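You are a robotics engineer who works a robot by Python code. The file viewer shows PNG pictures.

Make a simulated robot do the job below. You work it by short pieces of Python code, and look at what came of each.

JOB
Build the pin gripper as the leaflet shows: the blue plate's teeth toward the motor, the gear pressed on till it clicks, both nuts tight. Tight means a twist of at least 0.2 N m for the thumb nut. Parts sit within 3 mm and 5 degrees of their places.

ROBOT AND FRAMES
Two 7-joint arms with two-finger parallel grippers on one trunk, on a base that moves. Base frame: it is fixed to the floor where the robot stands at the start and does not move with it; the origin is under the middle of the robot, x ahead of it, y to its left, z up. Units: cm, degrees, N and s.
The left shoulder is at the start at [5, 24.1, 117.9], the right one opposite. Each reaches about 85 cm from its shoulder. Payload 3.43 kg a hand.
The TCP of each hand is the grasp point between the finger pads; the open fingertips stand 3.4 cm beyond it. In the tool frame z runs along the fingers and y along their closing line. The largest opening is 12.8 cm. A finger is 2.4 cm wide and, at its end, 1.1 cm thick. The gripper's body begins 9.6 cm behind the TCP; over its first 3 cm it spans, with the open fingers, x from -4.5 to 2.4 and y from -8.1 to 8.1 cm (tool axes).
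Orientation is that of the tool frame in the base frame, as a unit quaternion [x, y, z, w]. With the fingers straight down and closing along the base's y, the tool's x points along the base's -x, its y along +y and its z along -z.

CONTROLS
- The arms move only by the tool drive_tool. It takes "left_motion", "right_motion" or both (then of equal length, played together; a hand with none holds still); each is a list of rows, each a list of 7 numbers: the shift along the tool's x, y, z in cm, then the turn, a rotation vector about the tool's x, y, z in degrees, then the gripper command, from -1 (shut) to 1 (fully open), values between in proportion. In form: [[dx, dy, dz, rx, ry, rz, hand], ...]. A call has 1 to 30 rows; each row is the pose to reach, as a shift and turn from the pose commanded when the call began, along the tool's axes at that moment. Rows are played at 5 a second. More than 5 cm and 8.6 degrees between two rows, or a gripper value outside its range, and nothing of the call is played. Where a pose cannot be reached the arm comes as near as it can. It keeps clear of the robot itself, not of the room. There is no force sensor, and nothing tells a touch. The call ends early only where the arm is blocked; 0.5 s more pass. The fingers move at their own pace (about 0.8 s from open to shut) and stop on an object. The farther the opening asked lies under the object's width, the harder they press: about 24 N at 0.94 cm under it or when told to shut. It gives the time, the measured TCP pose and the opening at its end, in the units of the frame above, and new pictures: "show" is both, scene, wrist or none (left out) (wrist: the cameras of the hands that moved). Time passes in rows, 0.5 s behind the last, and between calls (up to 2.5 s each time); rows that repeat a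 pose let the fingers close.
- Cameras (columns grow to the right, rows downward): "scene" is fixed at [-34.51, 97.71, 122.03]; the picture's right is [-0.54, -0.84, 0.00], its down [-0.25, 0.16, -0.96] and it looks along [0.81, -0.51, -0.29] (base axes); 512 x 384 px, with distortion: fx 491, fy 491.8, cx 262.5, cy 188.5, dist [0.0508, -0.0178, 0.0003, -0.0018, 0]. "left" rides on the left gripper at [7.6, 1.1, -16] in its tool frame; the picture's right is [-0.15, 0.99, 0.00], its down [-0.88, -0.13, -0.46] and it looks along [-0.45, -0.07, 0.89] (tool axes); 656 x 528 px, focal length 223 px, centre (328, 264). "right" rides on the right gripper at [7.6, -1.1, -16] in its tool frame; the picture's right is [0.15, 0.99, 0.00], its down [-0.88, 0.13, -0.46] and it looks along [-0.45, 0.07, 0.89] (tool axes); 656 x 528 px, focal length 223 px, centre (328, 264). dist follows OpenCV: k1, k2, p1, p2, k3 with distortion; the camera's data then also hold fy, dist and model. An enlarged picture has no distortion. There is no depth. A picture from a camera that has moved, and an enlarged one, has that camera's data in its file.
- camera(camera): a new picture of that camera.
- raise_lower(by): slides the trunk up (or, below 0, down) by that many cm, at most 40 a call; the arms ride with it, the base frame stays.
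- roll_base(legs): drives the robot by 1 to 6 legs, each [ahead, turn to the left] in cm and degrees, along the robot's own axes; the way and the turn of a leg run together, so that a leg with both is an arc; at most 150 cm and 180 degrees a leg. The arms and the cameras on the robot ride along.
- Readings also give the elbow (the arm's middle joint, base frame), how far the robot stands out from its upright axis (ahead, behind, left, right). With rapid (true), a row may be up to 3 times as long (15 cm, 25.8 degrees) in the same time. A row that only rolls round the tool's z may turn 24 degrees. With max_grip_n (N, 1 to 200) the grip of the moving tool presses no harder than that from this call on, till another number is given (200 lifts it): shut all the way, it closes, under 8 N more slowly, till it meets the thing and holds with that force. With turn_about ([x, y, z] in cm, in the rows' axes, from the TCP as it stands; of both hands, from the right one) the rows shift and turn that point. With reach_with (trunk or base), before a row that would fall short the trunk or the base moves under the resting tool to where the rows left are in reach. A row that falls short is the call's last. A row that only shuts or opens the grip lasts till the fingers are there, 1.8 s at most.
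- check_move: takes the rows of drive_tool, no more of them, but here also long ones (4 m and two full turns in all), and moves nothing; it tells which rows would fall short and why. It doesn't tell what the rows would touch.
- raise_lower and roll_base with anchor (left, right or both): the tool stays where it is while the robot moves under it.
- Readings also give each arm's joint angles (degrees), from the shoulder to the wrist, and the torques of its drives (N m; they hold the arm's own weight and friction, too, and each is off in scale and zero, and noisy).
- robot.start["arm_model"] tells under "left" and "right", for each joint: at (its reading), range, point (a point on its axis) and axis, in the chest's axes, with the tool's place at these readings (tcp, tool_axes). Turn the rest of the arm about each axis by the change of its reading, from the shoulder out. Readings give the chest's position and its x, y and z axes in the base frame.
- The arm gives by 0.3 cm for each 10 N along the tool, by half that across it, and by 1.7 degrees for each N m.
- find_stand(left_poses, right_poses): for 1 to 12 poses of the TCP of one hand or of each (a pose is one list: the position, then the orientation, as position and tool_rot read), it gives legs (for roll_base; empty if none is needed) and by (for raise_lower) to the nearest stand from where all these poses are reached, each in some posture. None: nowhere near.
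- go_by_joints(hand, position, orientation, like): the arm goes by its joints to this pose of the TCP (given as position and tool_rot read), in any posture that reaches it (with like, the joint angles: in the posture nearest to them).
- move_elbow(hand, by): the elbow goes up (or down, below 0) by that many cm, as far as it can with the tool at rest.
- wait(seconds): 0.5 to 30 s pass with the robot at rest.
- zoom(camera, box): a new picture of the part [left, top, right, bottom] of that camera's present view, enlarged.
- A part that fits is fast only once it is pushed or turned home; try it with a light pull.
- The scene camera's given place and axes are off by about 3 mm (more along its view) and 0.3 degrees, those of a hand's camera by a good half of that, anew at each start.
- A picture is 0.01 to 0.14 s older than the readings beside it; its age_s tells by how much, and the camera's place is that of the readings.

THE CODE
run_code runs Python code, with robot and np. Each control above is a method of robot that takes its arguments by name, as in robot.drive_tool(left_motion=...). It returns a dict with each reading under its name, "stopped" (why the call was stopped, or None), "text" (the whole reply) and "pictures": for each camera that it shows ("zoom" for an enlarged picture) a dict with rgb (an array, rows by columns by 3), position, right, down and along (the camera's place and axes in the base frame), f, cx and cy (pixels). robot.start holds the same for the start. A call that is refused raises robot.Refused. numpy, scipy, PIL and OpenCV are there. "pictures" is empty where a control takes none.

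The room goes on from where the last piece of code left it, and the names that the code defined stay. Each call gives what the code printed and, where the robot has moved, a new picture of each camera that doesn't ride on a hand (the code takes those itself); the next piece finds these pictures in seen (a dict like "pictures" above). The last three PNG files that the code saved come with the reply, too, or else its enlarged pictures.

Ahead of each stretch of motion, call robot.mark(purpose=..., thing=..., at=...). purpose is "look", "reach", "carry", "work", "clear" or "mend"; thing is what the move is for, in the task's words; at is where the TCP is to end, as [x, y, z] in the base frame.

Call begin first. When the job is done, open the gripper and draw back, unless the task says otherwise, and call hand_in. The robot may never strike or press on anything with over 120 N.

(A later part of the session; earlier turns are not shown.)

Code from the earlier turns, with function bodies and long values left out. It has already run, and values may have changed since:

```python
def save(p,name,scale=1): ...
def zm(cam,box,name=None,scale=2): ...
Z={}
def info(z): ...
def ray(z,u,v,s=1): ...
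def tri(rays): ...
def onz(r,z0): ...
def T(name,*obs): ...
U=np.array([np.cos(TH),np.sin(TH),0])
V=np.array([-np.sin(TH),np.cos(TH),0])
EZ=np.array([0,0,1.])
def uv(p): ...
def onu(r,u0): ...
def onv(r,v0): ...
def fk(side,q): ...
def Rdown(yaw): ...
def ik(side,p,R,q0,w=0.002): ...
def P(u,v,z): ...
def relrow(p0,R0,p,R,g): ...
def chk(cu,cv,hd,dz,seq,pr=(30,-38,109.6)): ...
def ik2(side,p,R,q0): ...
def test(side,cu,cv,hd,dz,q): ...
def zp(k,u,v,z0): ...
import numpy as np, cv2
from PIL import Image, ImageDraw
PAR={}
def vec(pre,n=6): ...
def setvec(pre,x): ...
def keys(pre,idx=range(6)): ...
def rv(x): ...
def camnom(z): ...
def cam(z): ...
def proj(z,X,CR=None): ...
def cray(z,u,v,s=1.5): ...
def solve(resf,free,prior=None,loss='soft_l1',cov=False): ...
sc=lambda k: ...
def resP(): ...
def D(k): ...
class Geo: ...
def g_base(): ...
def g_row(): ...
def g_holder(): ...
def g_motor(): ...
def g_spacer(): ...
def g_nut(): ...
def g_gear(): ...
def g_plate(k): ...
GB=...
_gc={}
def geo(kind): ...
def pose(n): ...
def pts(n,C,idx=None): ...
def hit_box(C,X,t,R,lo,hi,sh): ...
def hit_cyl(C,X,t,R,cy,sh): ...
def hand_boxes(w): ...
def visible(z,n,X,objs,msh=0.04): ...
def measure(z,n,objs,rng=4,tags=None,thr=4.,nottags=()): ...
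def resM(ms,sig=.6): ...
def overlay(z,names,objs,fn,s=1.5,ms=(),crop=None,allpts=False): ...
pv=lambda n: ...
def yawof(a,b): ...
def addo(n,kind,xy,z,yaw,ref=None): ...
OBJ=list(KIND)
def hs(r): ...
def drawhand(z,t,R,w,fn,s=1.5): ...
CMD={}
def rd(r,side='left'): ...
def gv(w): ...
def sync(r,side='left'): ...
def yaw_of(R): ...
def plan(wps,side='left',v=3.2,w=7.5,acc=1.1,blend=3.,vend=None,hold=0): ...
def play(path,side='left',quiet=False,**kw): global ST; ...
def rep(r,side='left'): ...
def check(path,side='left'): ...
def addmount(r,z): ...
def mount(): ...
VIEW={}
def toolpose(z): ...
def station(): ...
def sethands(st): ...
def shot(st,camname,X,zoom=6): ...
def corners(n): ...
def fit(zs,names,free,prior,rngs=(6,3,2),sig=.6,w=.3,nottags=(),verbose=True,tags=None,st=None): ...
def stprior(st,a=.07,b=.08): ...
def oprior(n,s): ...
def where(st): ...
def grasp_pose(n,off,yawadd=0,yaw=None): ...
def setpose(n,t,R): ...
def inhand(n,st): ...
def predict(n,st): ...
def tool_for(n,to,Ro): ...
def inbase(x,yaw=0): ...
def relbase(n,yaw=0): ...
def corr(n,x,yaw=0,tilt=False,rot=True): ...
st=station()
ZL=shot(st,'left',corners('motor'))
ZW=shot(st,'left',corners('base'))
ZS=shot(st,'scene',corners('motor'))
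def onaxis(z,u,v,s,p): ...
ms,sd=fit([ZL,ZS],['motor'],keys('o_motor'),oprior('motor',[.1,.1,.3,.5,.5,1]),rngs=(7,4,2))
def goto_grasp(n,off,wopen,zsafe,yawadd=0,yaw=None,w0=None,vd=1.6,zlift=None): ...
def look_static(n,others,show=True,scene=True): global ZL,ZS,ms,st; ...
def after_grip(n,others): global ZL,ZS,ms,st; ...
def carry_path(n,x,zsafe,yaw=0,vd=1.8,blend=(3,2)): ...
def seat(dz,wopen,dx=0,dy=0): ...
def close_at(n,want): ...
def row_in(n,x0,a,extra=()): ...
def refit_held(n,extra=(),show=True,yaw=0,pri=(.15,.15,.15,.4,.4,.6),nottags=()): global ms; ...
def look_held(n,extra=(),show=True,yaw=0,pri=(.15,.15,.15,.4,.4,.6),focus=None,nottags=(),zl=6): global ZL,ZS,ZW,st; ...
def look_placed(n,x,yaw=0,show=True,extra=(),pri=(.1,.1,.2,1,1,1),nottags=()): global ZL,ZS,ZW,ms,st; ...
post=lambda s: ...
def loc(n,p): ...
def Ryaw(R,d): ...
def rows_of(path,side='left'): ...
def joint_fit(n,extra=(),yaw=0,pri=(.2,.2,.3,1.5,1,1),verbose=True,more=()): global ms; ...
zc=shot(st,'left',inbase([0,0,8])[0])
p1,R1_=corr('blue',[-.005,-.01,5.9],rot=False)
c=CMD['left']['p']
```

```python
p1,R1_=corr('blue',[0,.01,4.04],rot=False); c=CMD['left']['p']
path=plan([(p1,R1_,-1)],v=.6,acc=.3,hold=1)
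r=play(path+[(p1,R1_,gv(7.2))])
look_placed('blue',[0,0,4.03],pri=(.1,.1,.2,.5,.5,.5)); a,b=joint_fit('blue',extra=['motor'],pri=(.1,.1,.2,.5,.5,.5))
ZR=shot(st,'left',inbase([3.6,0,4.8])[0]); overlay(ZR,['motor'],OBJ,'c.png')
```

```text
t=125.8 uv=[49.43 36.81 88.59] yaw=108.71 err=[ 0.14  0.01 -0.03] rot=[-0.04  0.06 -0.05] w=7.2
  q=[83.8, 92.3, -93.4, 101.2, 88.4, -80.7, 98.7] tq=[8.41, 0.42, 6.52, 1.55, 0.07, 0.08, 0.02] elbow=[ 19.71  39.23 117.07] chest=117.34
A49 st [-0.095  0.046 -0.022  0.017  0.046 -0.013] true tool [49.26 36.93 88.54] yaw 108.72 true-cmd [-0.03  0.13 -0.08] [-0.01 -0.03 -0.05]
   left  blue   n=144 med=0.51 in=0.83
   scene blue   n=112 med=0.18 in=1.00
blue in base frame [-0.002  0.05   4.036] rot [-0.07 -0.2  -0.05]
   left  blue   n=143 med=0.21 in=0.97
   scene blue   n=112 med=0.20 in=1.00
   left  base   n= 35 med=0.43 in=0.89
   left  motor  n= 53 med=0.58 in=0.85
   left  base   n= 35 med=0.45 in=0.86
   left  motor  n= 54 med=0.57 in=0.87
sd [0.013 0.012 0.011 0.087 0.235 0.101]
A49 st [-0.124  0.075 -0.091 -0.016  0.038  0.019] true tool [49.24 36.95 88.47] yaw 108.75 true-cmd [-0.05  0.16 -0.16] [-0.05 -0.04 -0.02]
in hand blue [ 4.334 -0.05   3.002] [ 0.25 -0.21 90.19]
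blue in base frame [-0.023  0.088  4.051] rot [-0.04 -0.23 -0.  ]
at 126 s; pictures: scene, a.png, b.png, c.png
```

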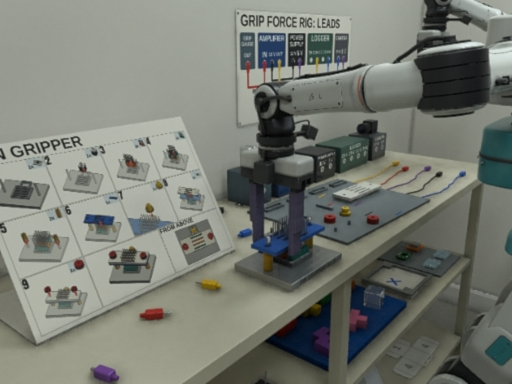

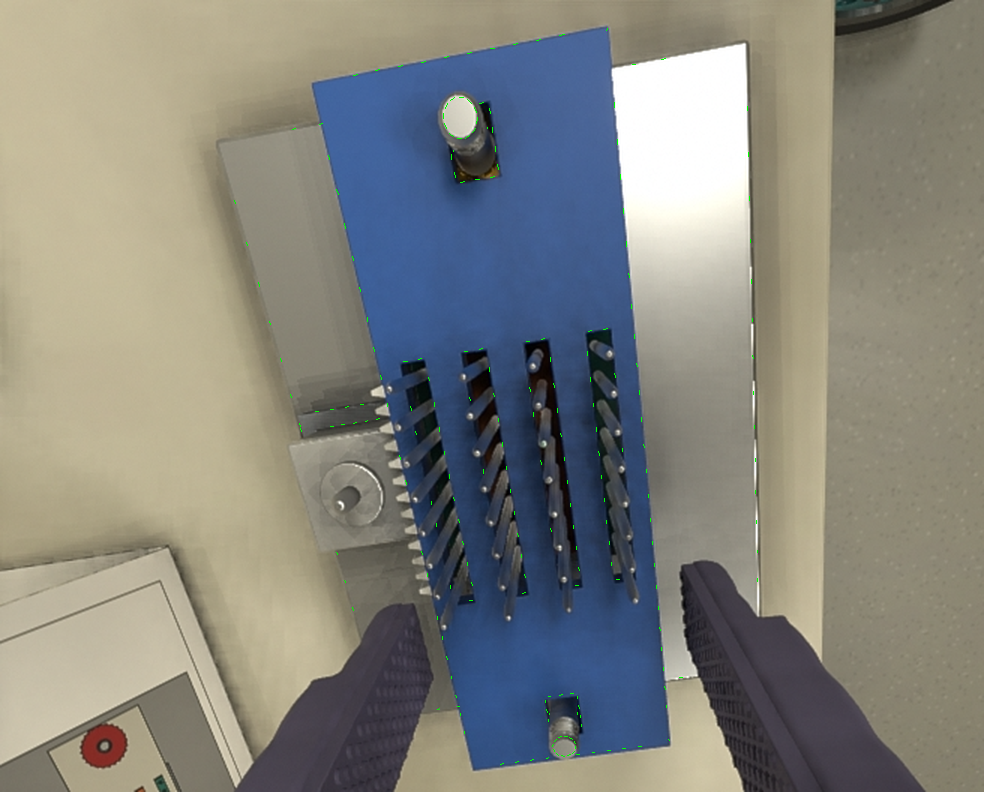

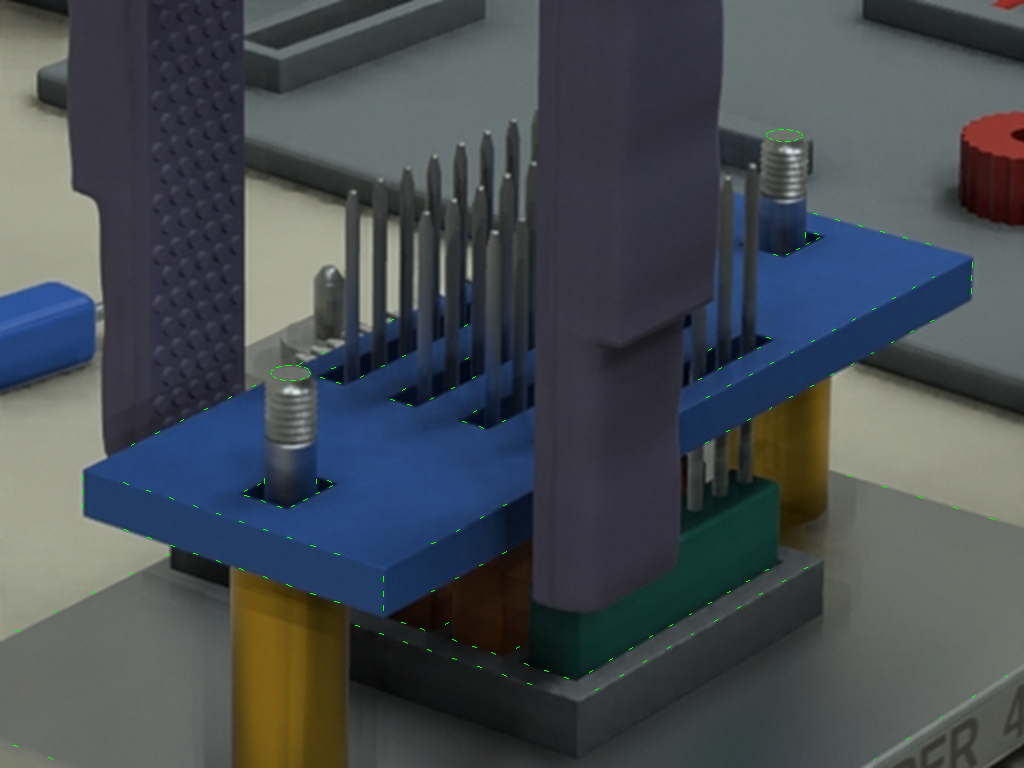

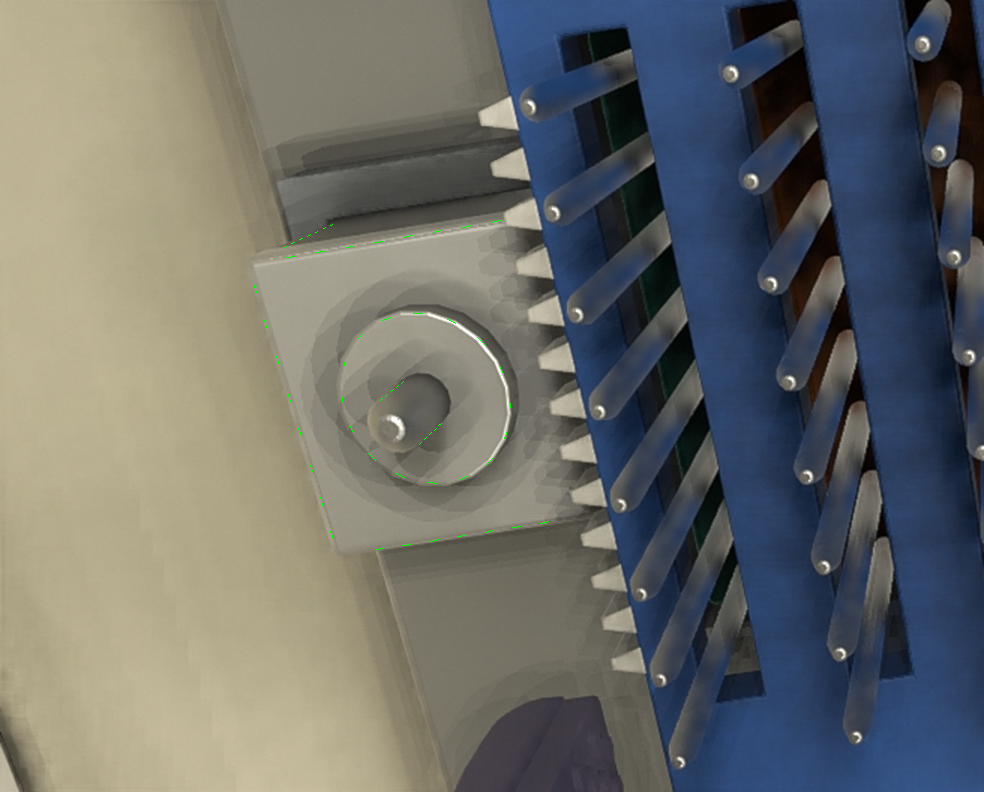

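```python
zt=pose('blue')[0][2]+D('lh')
tips=[(479,118),(491,168),(504,217),(517,266),(528,313),(539,360),(551,407),(561,452),(571,497),(581,540),(592,582),(602,623),(612,664)]
tp=np.array([loc('base',onz(cray(ZR,u,v),zt)) for u,v in tips]); print(tp.T); print('pitch',np.polyfit(np.arange(13)-6,tp[:,1],1))
print('shaft tip',loc('base',onz(cray(ZR,392,428),pose('base')[0][2]+5.3)),'motor',relbase('motor'))
# gear: rectified top view of tooth plane
def rectify(z,c,z0,half=2.,n=800,yaw=18.6):
    s=np.linspace(-half,half,n); A,B=np.meshgrid(s,s); Rz=rv([0,0,yaw])
    X=np.stack([-B,-A,0*A],-1).reshape(-1,3)@Rz.T+[c[0],c[1],z0]   # up = +u, left = +v
    p=(proj(z,X)-.5).reshape(n,n,2).astype(np.float32)
    return cv2.remap(z['rgb'],p[...,0],p[...,1],cv2.INTER_CUBIC)
zg=shot(st,'scene',corners('gear')); save(zg,'c.png',2)
zz=[z for z in VIEW['A35'] if z['cam']=='left'][2:]+[VIEW['A1'][3],Z['L2_parts']]
ims=[rectify(z,pose('gear')[0],80.655+.78,n=500) for z in zz]
Image.fromarray(np.vstack([np.hstack(ims[:2]),np.hstack(ims[2:4])])).save('a.png')
```

```text
[[ 3.16  3.17  3.16  3.15  3.15  3.15  3.15  3.16  3.16  3.17  3.16  3.16  3.16]
 [-2.3  -1.91 -1.51 -1.11 -0.71 -0.31  0.1   0.5   0.91  1.31  1.71  2.11  2.51]
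 [ 4.82  4.82  4.82  4.82  4.82  4.82  4.82  4.82  4.82  4.82  4.82  4.82  4.82]]
pitch [0.402 0.1  ]
motor in base frame [4.466 0.013 0.149] rot [ 0.15 -0.2   0.71]
shaft tip [ 4.44 -0.01  5.3 ] motor (array([4.466, 0.013, 0.149]), array([ 0.152, -0.201,  0.713]))
at 126 s; pictures: c.png, a.png
```

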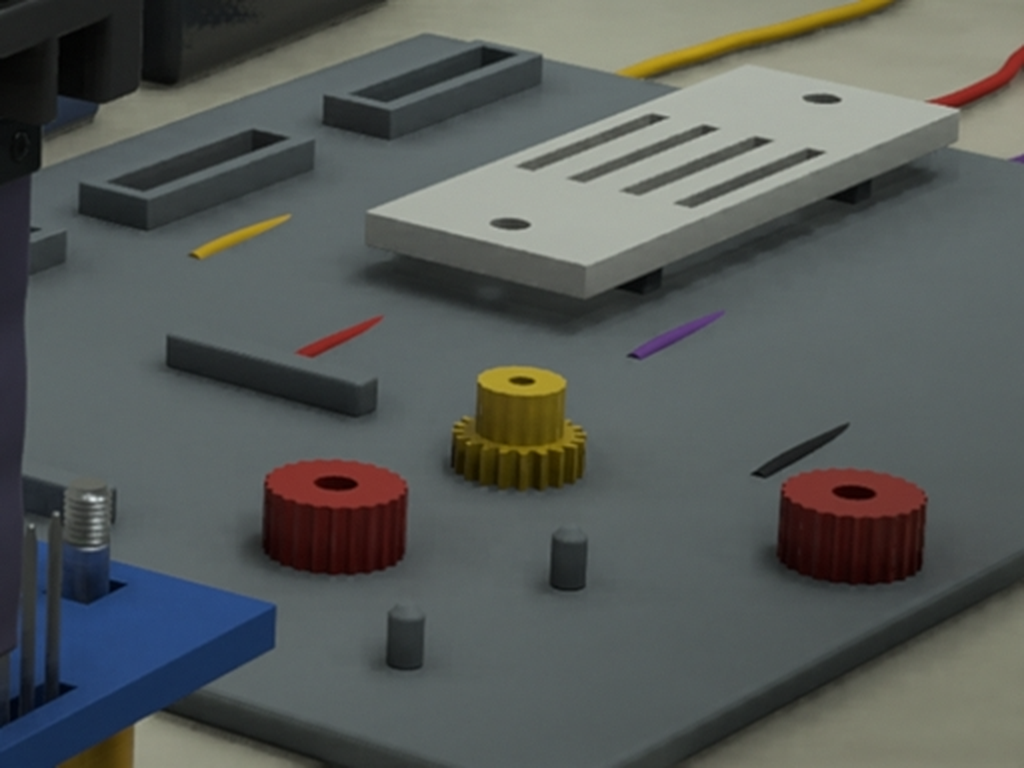

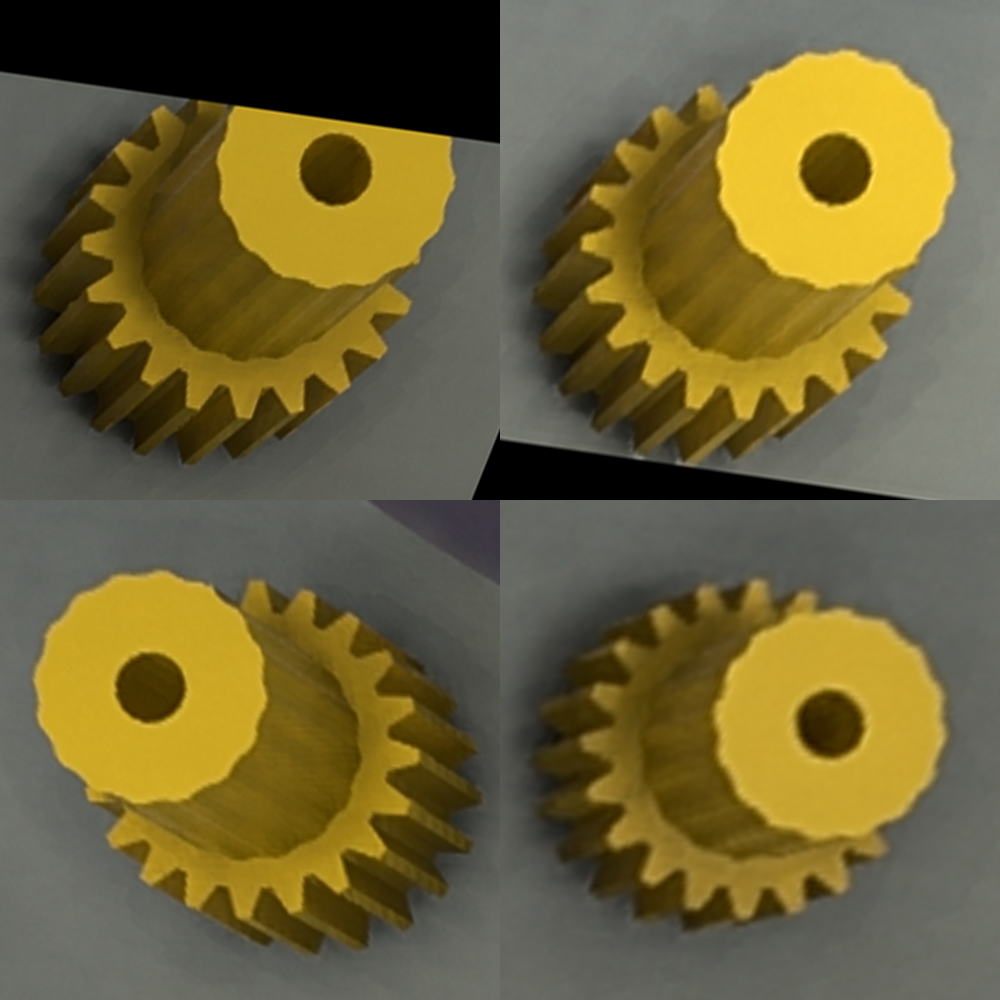

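```python
BIAS=.02*U+.02*V-.08*EZ
PAR['o_gear.5']=12.4
pg,Rg=grasp_pose('gear',[.15,0,3.4+.95]); pg=pg-BIAS; c=CMD['left']
path=plan([([c['p'][0],c['p'][1],95.3],c['R'],c['g']),([pg[0],pg[1],92.],Rg,gv(3.4)),(pg,Rg,gv(3.4))],v=[2.8,4.2,1.3],w=8.2,acc=.8,blend=[2,2],hold=1)
check(path); print([ (uv(p).tolist(),round(yaw_of(R)),round((g+1)*6.4,1)) for p,R,g in path])
robot.mark(purpose='reach',thing='gear',at=[float(a) for a in pg])
r=play(path)
look_static('gear',['n1','n2'])
Image.fromarray(rectify(ZL,pose('gear')[0],80.655+.78,n=700)).save('c.png')
```

```text
25 rows; every row is in reach
[([49.29, 36.79, 89.0], 109, 7.2), ([49.29, 36.79, 90.11], 109, 7.2), ([49.29, 36.79, 91.97], 109, 7.2), ([49.33, 36.52, 94.48], 109, 7.2), ([49.56, 34.98, 95.12], 104, 7.0), ([49.94, 32.42, 94.88], 96, 6.7), ([50.36, 29.63, 94.6], 88, 6.4), ([50.77, 26.84, 94.33], 81, 6.1), ([51.19, 24.05, 94.06], 73, 5.8), ([51.6, 21.26, 93.79], 65, 5.5), ([52.02, 18.47, 93.52], 57, 5.2), ([52.43, 15.68, 93.25], 49, 4.8), ([52.85, 12.89, 92.98], 41, 4.5), ([53.26, 10.1, 92.71], 33, 4.2), ([53.65, 7.49, 92.46], 26, 3.9), ([53.96, 5.39, 92.25], 20, 3.7), ([54.18, 3.93, 91.99], 15, 3.5), ([54.28, 3.23, 91.46], 12, 3.4), ([54.35, 2.82, 90.3], 12, 3.4), ([54.35, 2.81, 89.04], 12, 3.4), ([54.35, 2.81, 87.79], 12, 3.4), ([54.35, 2.81, 86.54], 12, 3.4), ([54.35, 2.81, 85.46], 12, 3.4), ([54.35, 2.81, 85.08], 12, 3.4), ([54.35, 2.81, 85.08], 12, 3.4)]
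t=130.9 uv=[54.36  2.86 84.98] yaw=12.40 err=[ 0.01  0.05 -0.1 ] rot=[0.22 0.14 0.  ] w=3.43
  q=[80.5, 46.6, -95.2, 114.2, 79.0, -82.0, 62.1] tq=[17.27, 0.16, 6.15, 1.98, 0.05, 0.15, -0.02] elbow=[ 41.53  29.68 113.57] chest=117.34
   left  gear   n= 58 med=0.41 in=0.59
   left  n2     n=  4 med=0.29 in=1.00
   left  n1     n= 48 med=1.05 in=0.48
   left  n2     n= 62 med=0.81 in=0.58
A50 st [ 0.037  0.014  0.042  0.004 -0.021  0.045] true tool [54.34  2.84 85.18] yaw 12.48 true-cmd [-0.01  0.04  0.1 ] [0.19 0.03 0.08]
part in finger frame [ 0.119 -0.029  4.527] yaw diff 0.08
at 131 s; pictures: scene, a.png, b.png, c.png
```

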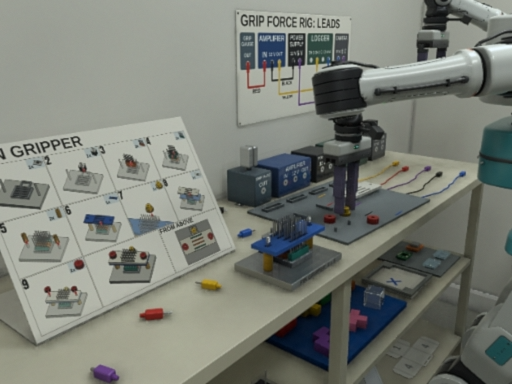

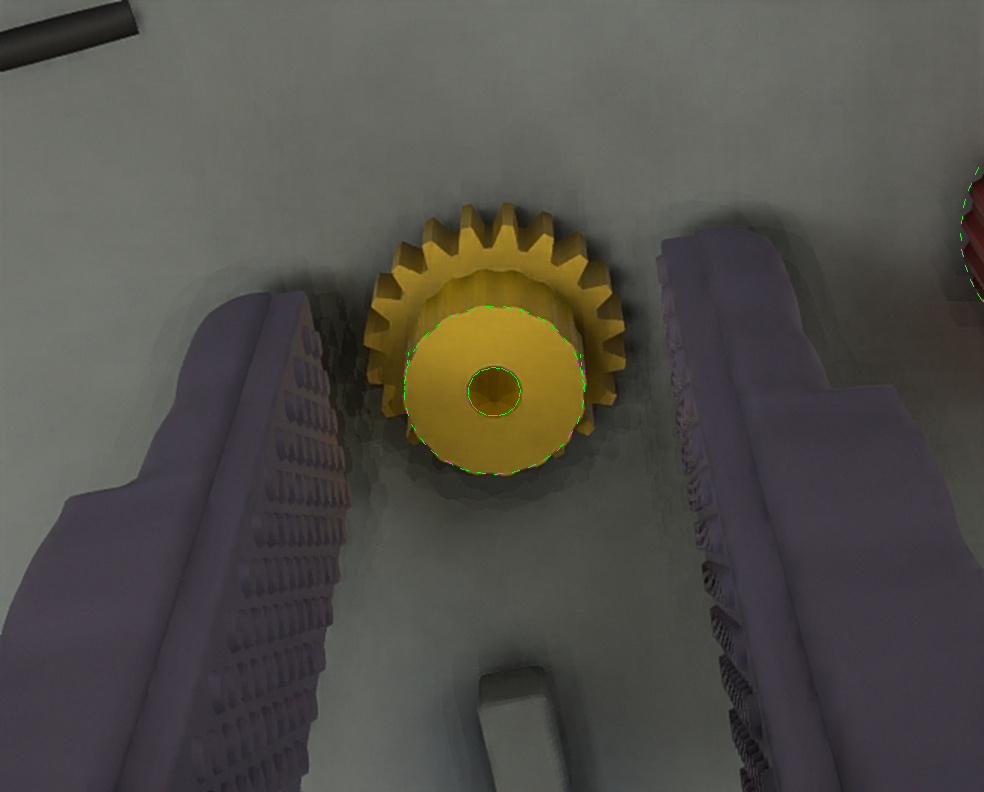

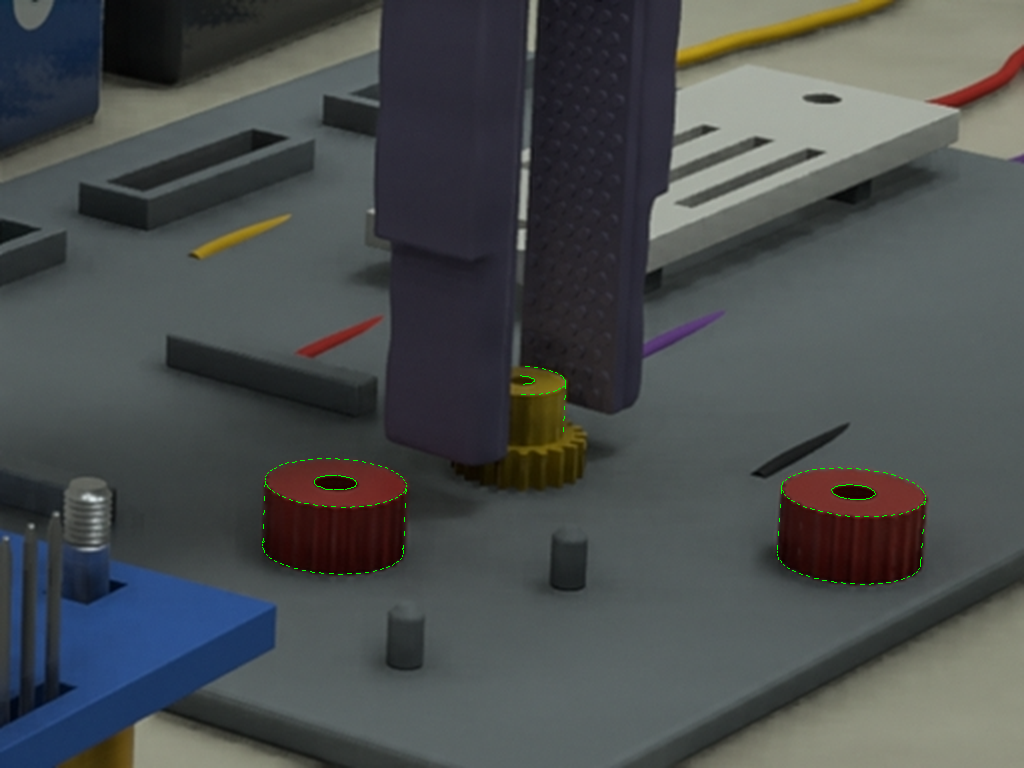

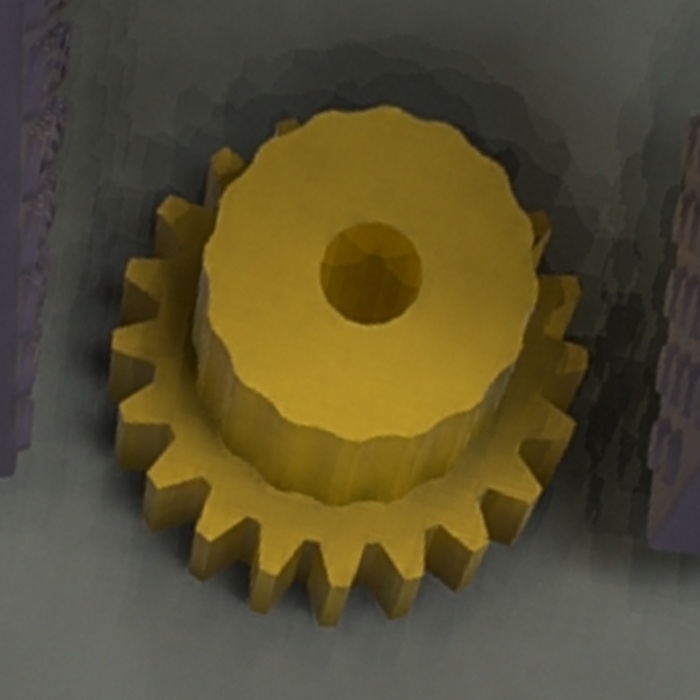

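```python
PAR['o_gear.5']=12.0
c=CMD['left']; p=c['p']-[0,0,.1]; r=play([(p,c['R'],c['g']),(p,c['R'],-1.)])
after_grip('gear',['n1','n2'])
assert 1.4<r['left_gripper_width']<1.95
Image.fromarray(rectify(ZL,pose('gear')[0],80.655+.78,n=700)).save('c.png'); save(ZS,'b.png',2)
BIAS=.10*U+.05*V-.1*EZ
path,pt,Rt=carry_path('gear',[4.45,0,5.75],95.2,blend=(3,1.5),vd=1.4); check(path)
print([ (uv(p).tolist()) for p,R,g in path])
```

```text
t=131.8 uv=[54.36  2.87 85.13] yaw=12.40 err=[0.02 0.06 0.15] rot=[0.11 0.01 0.  ] w=1.6
  q=[80.4, 46.6, -95.2, 114.0, 78.9, -81.8, 61.9] tq=[17.26, 0.03, 5.78, 2.12, 0.1, -0.05, 0.0] elbow=[ 41.67  29.67 113.27] chest=117.34
A51 st [ 0.108 -0.022 -0.03  -0.01  -0.039 -0.036] true tool [54.38  2.91 85.02] yaw 12.39 true-cmd [0.03 0.1  0.03] [ 0.11  0.11 -0.01]
   left  gear   n= 29 med=0.70 in=0.72
   scene gear   n= 11 med=0.48 in=1.00
[54.11  2.87 80.65] [50.371 19.984 80.653 -0.051 -0.077 12.   ]
in hand gear [ 0.255 -0.076  4.366] [ 0.18 -0.16  0.39]
20 rows; every row is in reach
[[54.35, 2.81, 85.35], [54.35, 2.81, 86.44], [54.35, 2.81, 88.25], [54.35, 2.81, 90.66], [54.35, 2.89, 93.13], [54.33, 4.43, 94.99], [54.28, 7.54, 95.2], [54.23, 11.28, 95.2], [54.18, 15.09, 95.2], [54.12, 18.9, 95.2], [54.07, 22.71, 95.2], [54.02, 26.29, 95.2], [53.98, 29.16, 95.2], [53.95, 31.3, 95.19], [53.94, 32.43, 94.4], [53.94, 32.54, 93.07], [53.94, 32.54, 92.0], [53.94, 32.54, 91.63], [53.94, 32.54, 91.63], [53.94, 32.54, 91.63]]
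at 132 s; pictures: scene, c.png, b.png
```

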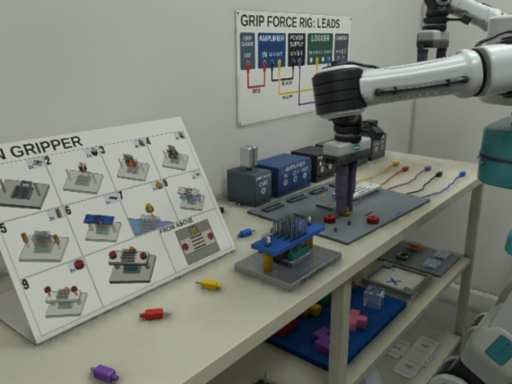

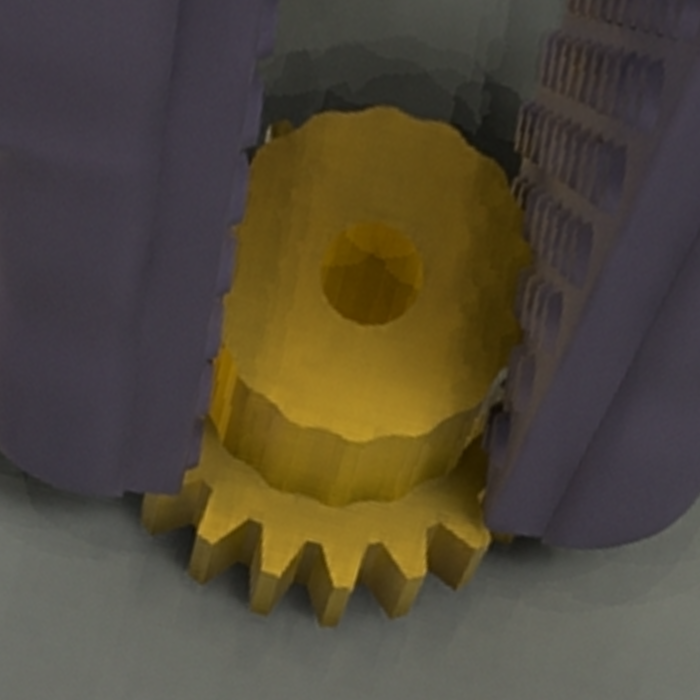

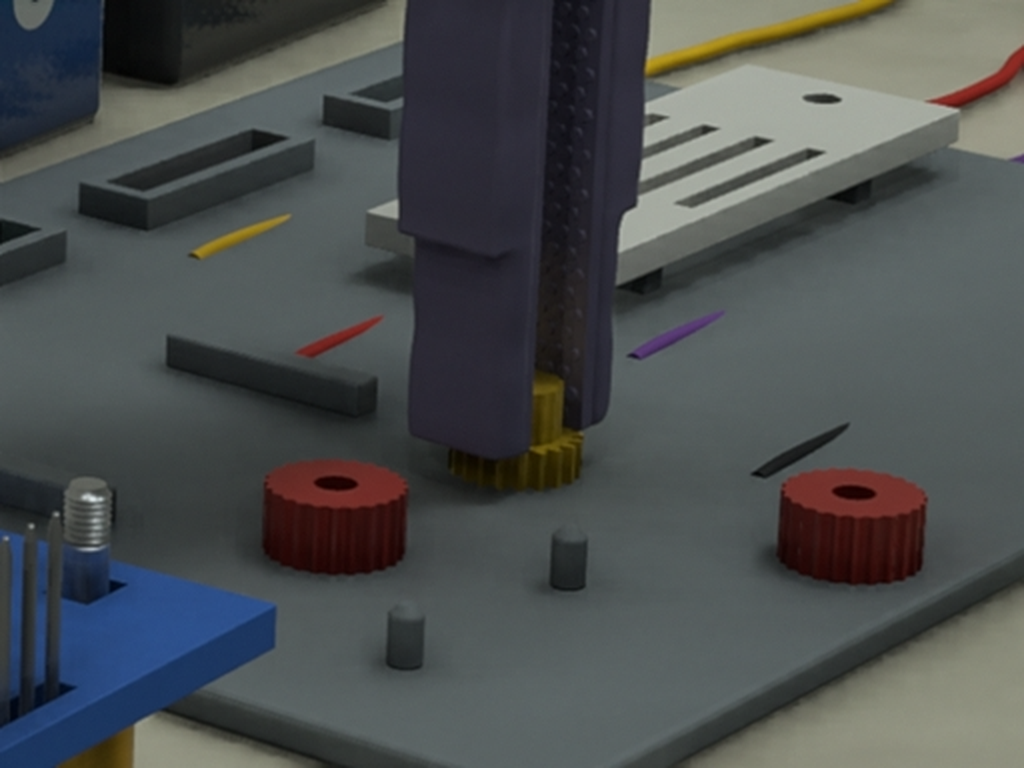

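```python
for k,v in dict(gR=1.34,gRr=1.08,gtw=.045,grw=.13,gph=4.6,gth=.76).items(): PAR['d.'+k]=v
DK=[k for k in PAR if k.startswith('d.')]
def g_gear():
    g=Geo(); r,h=D('gr'),D('gh'); g.circ(0,0,h,r,32,'top'); g.circ(0,0,h,D('gi'),16,'hole'); g.sil(0,0,D('gth'),h,r,5,'side'); g.Cy(0,0,0,h,r); g.Cy(0,0,0,D('gth'),D('gRr'))
    for i in range(20):
        a=np.radians(D('gph')+18*i); e=np.array([np.cos(a),np.sin(a),0]); t=np.array([-e[1],e[0],0]); z=EZ*D('gth')
        for s in(-1,1): g.seg(e*D('gRr')+s*t*D('grw')+z,e*D('gR')+s*t*D('gtw')+z,2,tag='tooth',m=.3)
        g.seg(e*D('gR')-t*D('gtw')+z,e*D('gR')+t*D('gtw')+z,1,tag='tip'); g.seg(e*D('gR')-t*D('gtw'),e*D('gR')+t*D('gtw'),1,tag='tipb')
    return g.done()
GB['gear']=g_gear; _gc.clear()
_p=vec('o_gear'); setpose('gear',np.array([50.416,19.903,80.655]),rv([0,0,12.]))
zs=[VIEW['A50'][1],zg]+zz[:3]
fr=['d.'+k for k in 'gR gRr gtw grw gph gth gr gi gh'.split()]
pr={k:(PAR[k],.05 if k!='d.gph' else 2) for k in fr}
for rng in(3,2):
    mm=[m for z in zs for m in [measure(z,'gear',['gear'],rng)] if m]
    solve(lambda:resM(mm),fr,pr,w=.3)
print({k:round(float(PAR[k]),3) for k in fr}); overlay(zs[0],['gear'],['gear'],'c.png',3,crop=[220,110,440,340])
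setvec('o_gear',_p)
ms,sd=fit([ZL,ZS],['gear'],keys('o_gear'),oprior('gear',[.1,.1,.02,.3,.3,1.5]),rngs=(3,2)); inhand('gear',st)
path,pt,Rt=carry_path('gear',[4.45,0,5.75],95.2,blend=(3,1.5),vd=1.4,yaw=4.6-D('gph')); print(yaw_of(Rt))
robot.mark(purpose='carry',thing='gear',at=[float(a) for a in pt-[0,0,1.7]])
r=play(path)
foc=np.array([inbase(x)[0] for x in([4.45,0,7.5],[3,0,4.5],[1,0,4.8])])
a,b=look_held('gear',focus=foc,pri=(.1,.1,.1,.3,.3,1),extra=['blue','r2','r1'])
```

```text
{'d.gR': 1.355, 'd.gRr': 1.083, 'd.gtw': 0.057, 'd.grw': 0.141, 'd.gph': 4.369, 'd.gth': 0.787, 'd.gr': 0.892, 'd.gi': 0.27, 'd.gh': 1.889}
   left  gear   n= 56 med=0.21 in=0.95
   scene gear   n= 45 med=0.43 in=0.84
in hand gear [ 0.256 -0.075  4.358] [ 0.13 -0.11 -0.21]
18.586820297994443
t=135.9 uv=[53.85 32.6  91.51] yaw=18.53 err=[-0.08  0.05 -0.12] rot=[ 0.02 -0.13 -0.06] w=1.6
  q=[82.3, 83.6, -85.4, 100.1, 88.4, -87.1, 16.0] tq=[11.86, 0.62, 6.42, 1.41, 0.11, 0.0, -0.01] elbow=[ 24.45  38.99 116.44] chest=117.3
   left  base   n=  6 med=0.35 in=0.67
   left  blue   n= 48 med=0.28 in=0.81
   left  r2     n= 62 med=0.28 in=1.00
   left  r1     n= 62 med=0.36 in=0.98
   left  base   n= 43 med=0.46 in=0.95
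   left  blue   n=179 med=0.29 in=0.98
   left  r2     n= 57 med=0.19 in=1.00
   left  r1     n= 63 med=0.24 in=1.00
A52 st [ 0.017  0.014 -0.112  0.05   0.013 -0.022] true tool [53.95 32.6  91.44] yaw 18.51 true-cmd [ 0.02  0.05 -0.19] [ 0.13 -0.19 -0.08]
   left  gear   n= 63 med=0.21 in=0.95
   scene gear   n= 22 med=0.27 in=0.91
gear in base frame [4.355 0.012 5.75 ] rot [ 0.12 -0.18  0.18]
in hand gear [ 0.288 -0.07   4.272] [ 0.07 -0.08 -0.24]
at 136 s; pictures: scene, c.png, a.png, b.png
```

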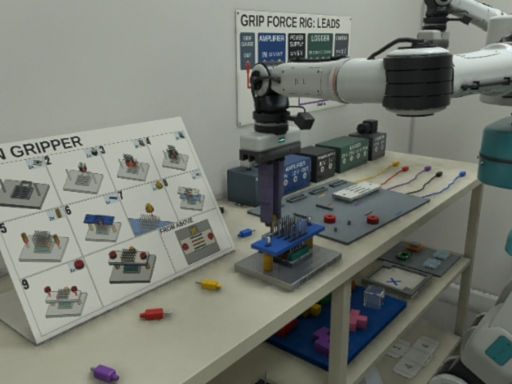

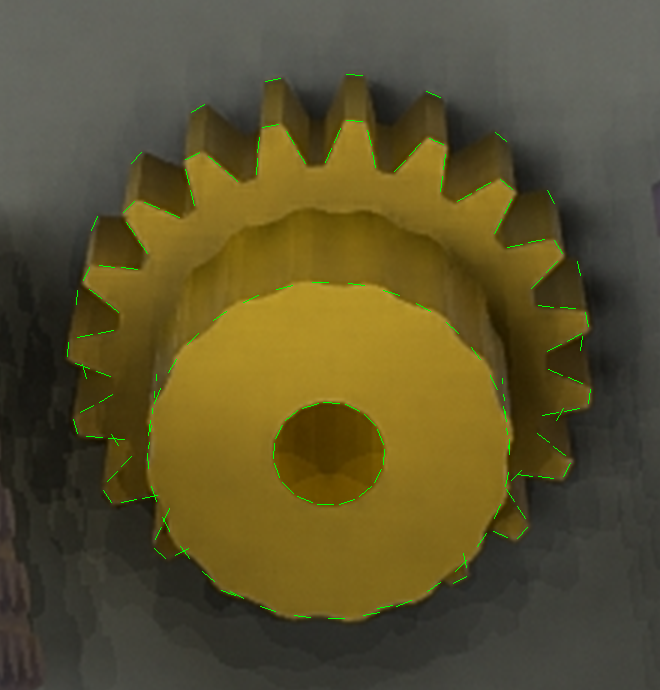

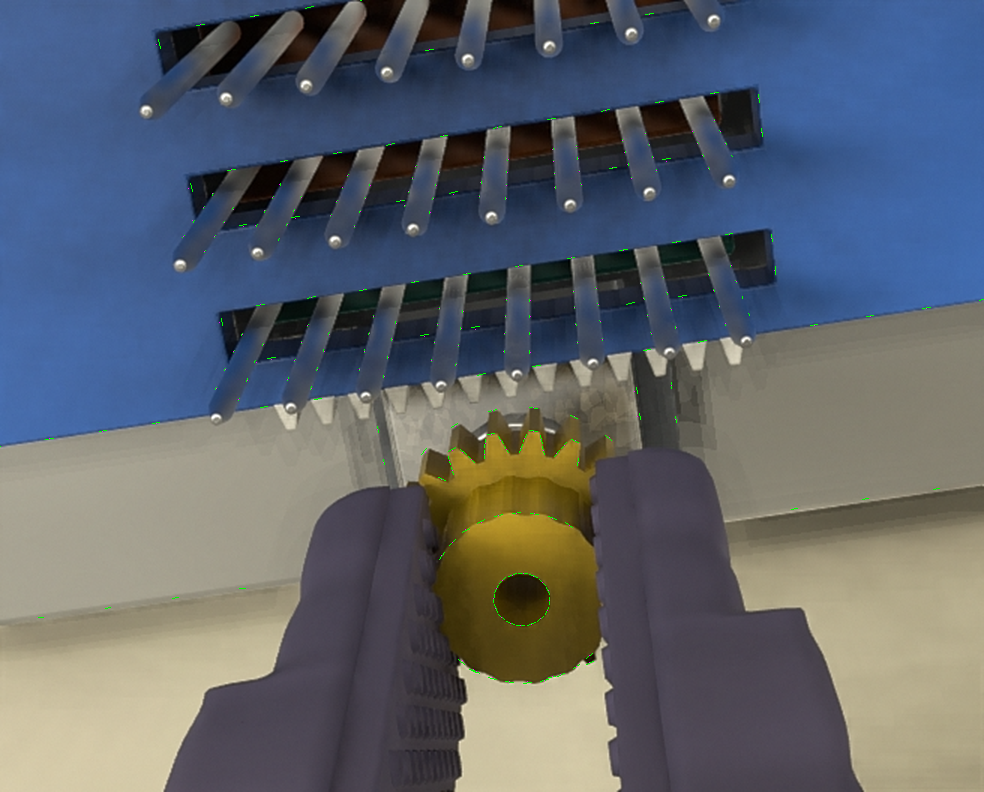

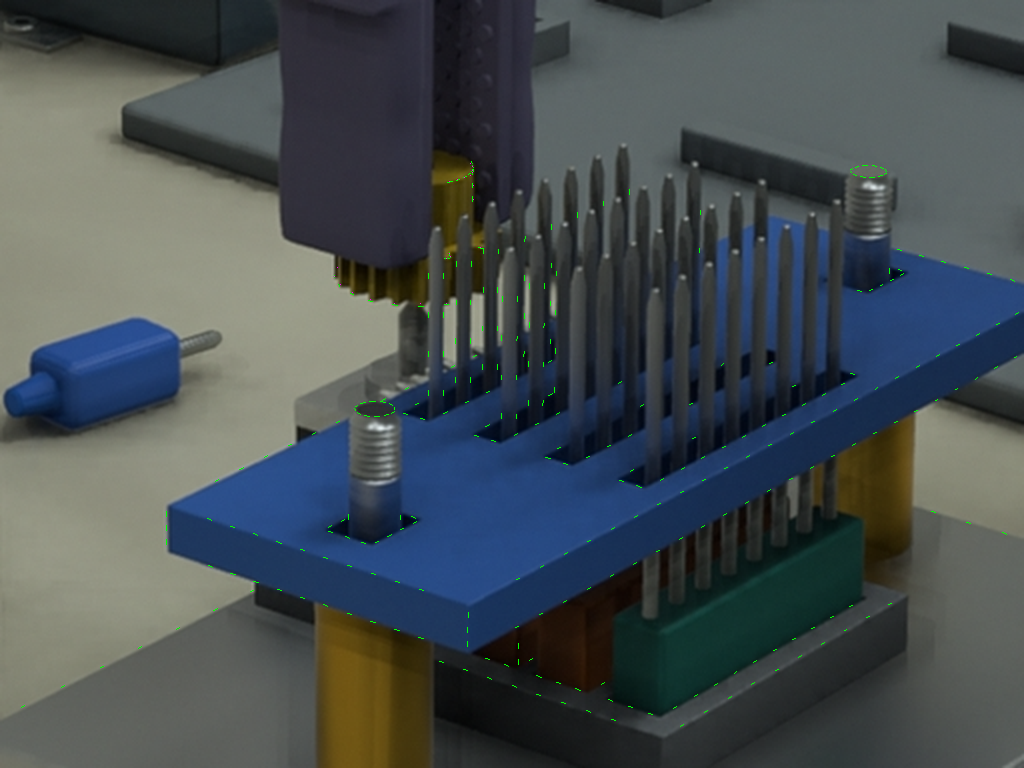

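```python
p1,R1_=corr('gear',[4.44,-.02,4.92],rot=False); c=CMD['left']['p']
play([(np.r_[p1[:2],c[2]-.22],R1_,-1),(np.r_[p1[:2],c[2]-.55],R1_,-1),(p1,R1_,-1)])
a,b=look_held('gear',focus=foc,pri=(.1,.1,.1,.3,.3,1),extra=['blue','r2','r1'],show=False)
Image.fromarray(rectify(ZL,inbase([3.8,0,0])[0],pose('base')[0][2]+4.87,n=800)).save('a.png'); overlay(ZS,['gear','motor'],OBJ,'b.png',2)
```

```text
t=136.8 uv=[53.99 32.56 90.85] yaw=18.53 err=[-0.03  0.05  0.05] rot=[ 0.02 -0.13 -0.06] w=1.6
  q=[81.5, 83.3, -85.8, 99.7, 88.2, -86.0, 15.9] tq=[10.99, 1.01, 6.36, 1.43, 0.02, 0.15, -0.08] elbow=[ 24.58  39.   116.88] chest=117.3
A53 st [ 0.076  0.135 -0.056  0.058 -0.021  0.071] true tool [54.08 32.59 90.79] yaw 18.48 true-cmd [ 0.06  0.08 -0.01] [ 0.16 -0.19 -0.11]
gear in base frame [4.475 0.016 5.113] rot [ 0.21 -0.17  0.25]
in hand gear [ 0.294 -0.068  4.256] [ 0.02 -0.05 -0.34]
at 137 s; pictures: scene, a.png, b.png
```

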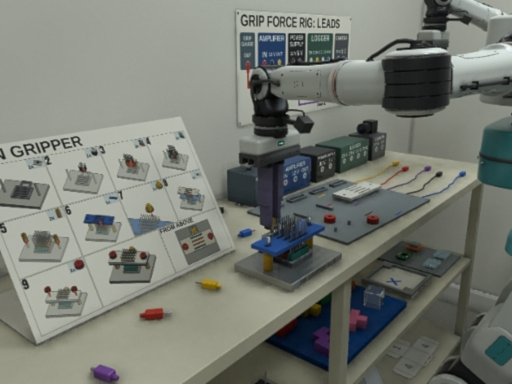

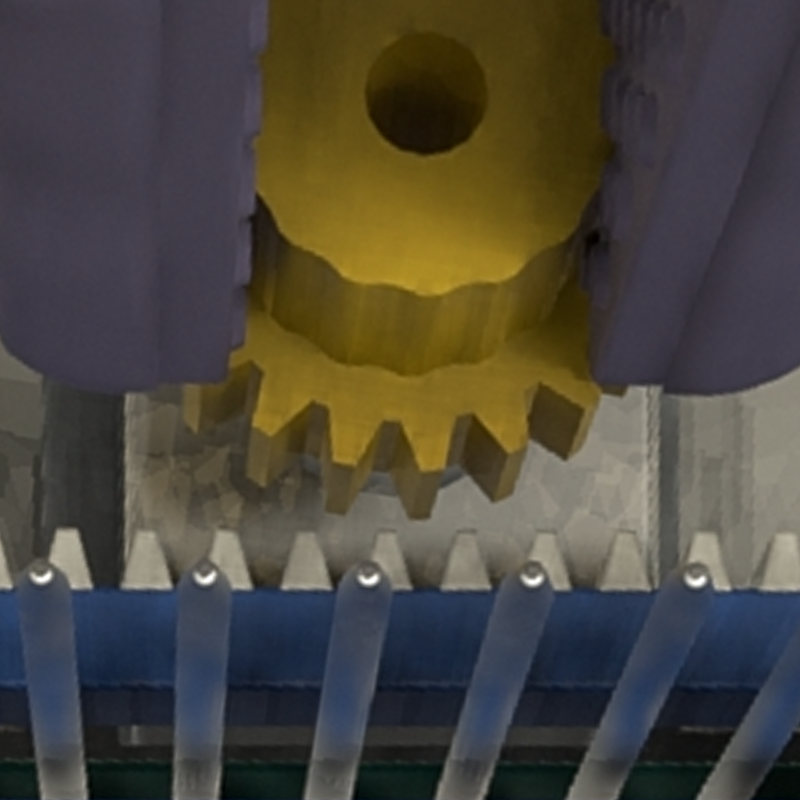

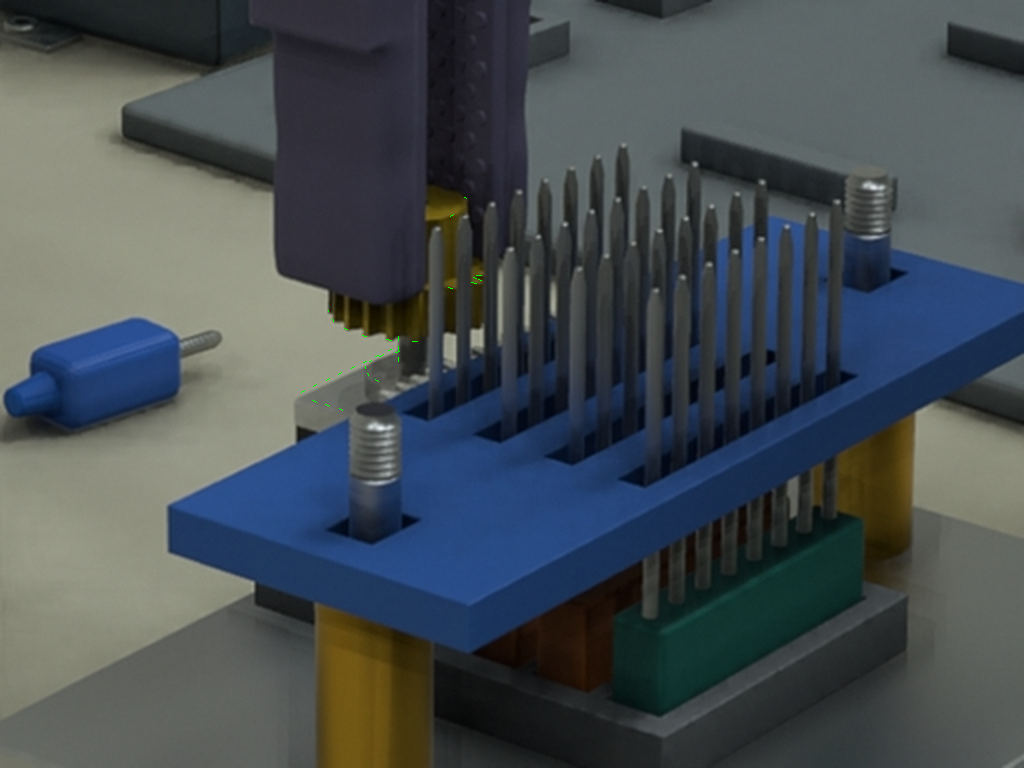

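```python
c=CMD['left']; p=c['p']-.015*U; R_=c['R']
r=play([(p-[0,0,.3],R_,-1),(p-[0,0,.65],R_,-1),(p-[0,0,.95],R_,-1),(p-[0,0,1.05],R_,-1)]); print(r['text'][-200:])
a,b=look_held('gear',focus=foc,pri=(.1,.1,.2,.3,.3,1),extra=['blue','r2','r1'],show=False)
overlay(ZL,['gear'],OBJ,'a.png'); overlay(ZS,['gear','motor'],OBJ,'b.png',2)
```

```text
t=137.9 uv=[54.08 32.5  89.95] yaw=18.53 err=[ 0.08 -0.01  0.2 ] rot=[ 0.02 -0.13 -0.06] w=1.6
  q=[80.4, 83.1, -86.2, 99.7, 87.7, -84.5, 16.2] tq=[9.98, 1.17, 5.88, 1.74, 0.2, 0.28, -0.09] elbow=[ 24.67  38.61 116.29] chest=117.3
 y, heading: [18.84, -9.81, 19.0]
stands out: [44.6, 28.0, 60.2, 56.7]
chest position: [18.77, -10.46, 117.3]
chest axes: [[0.9454, 0.3259, 0.0001], [-0.3259, 0.9454, 0.0001], [-0.0001, -0.0002, 1.0]]
A54 st [ 0.075  0.043 -0.041  0.08  -0.03  -0.038] true tool [54.07 32.49 89.82] yaw 18.54 true-cmd [ 0.07 -0.02  0.08] [ 0.09 -0.13 -0.05]
gear in base frame [ 4.455 -0.094  4.147] rot [ 0.18 -0.05  0.28]
in hand gear [ 0.299 -0.069  4.26 ] [-0.   -0.01 -0.3 ]
at 138 s; pictures: scene, a.png, b.png
```

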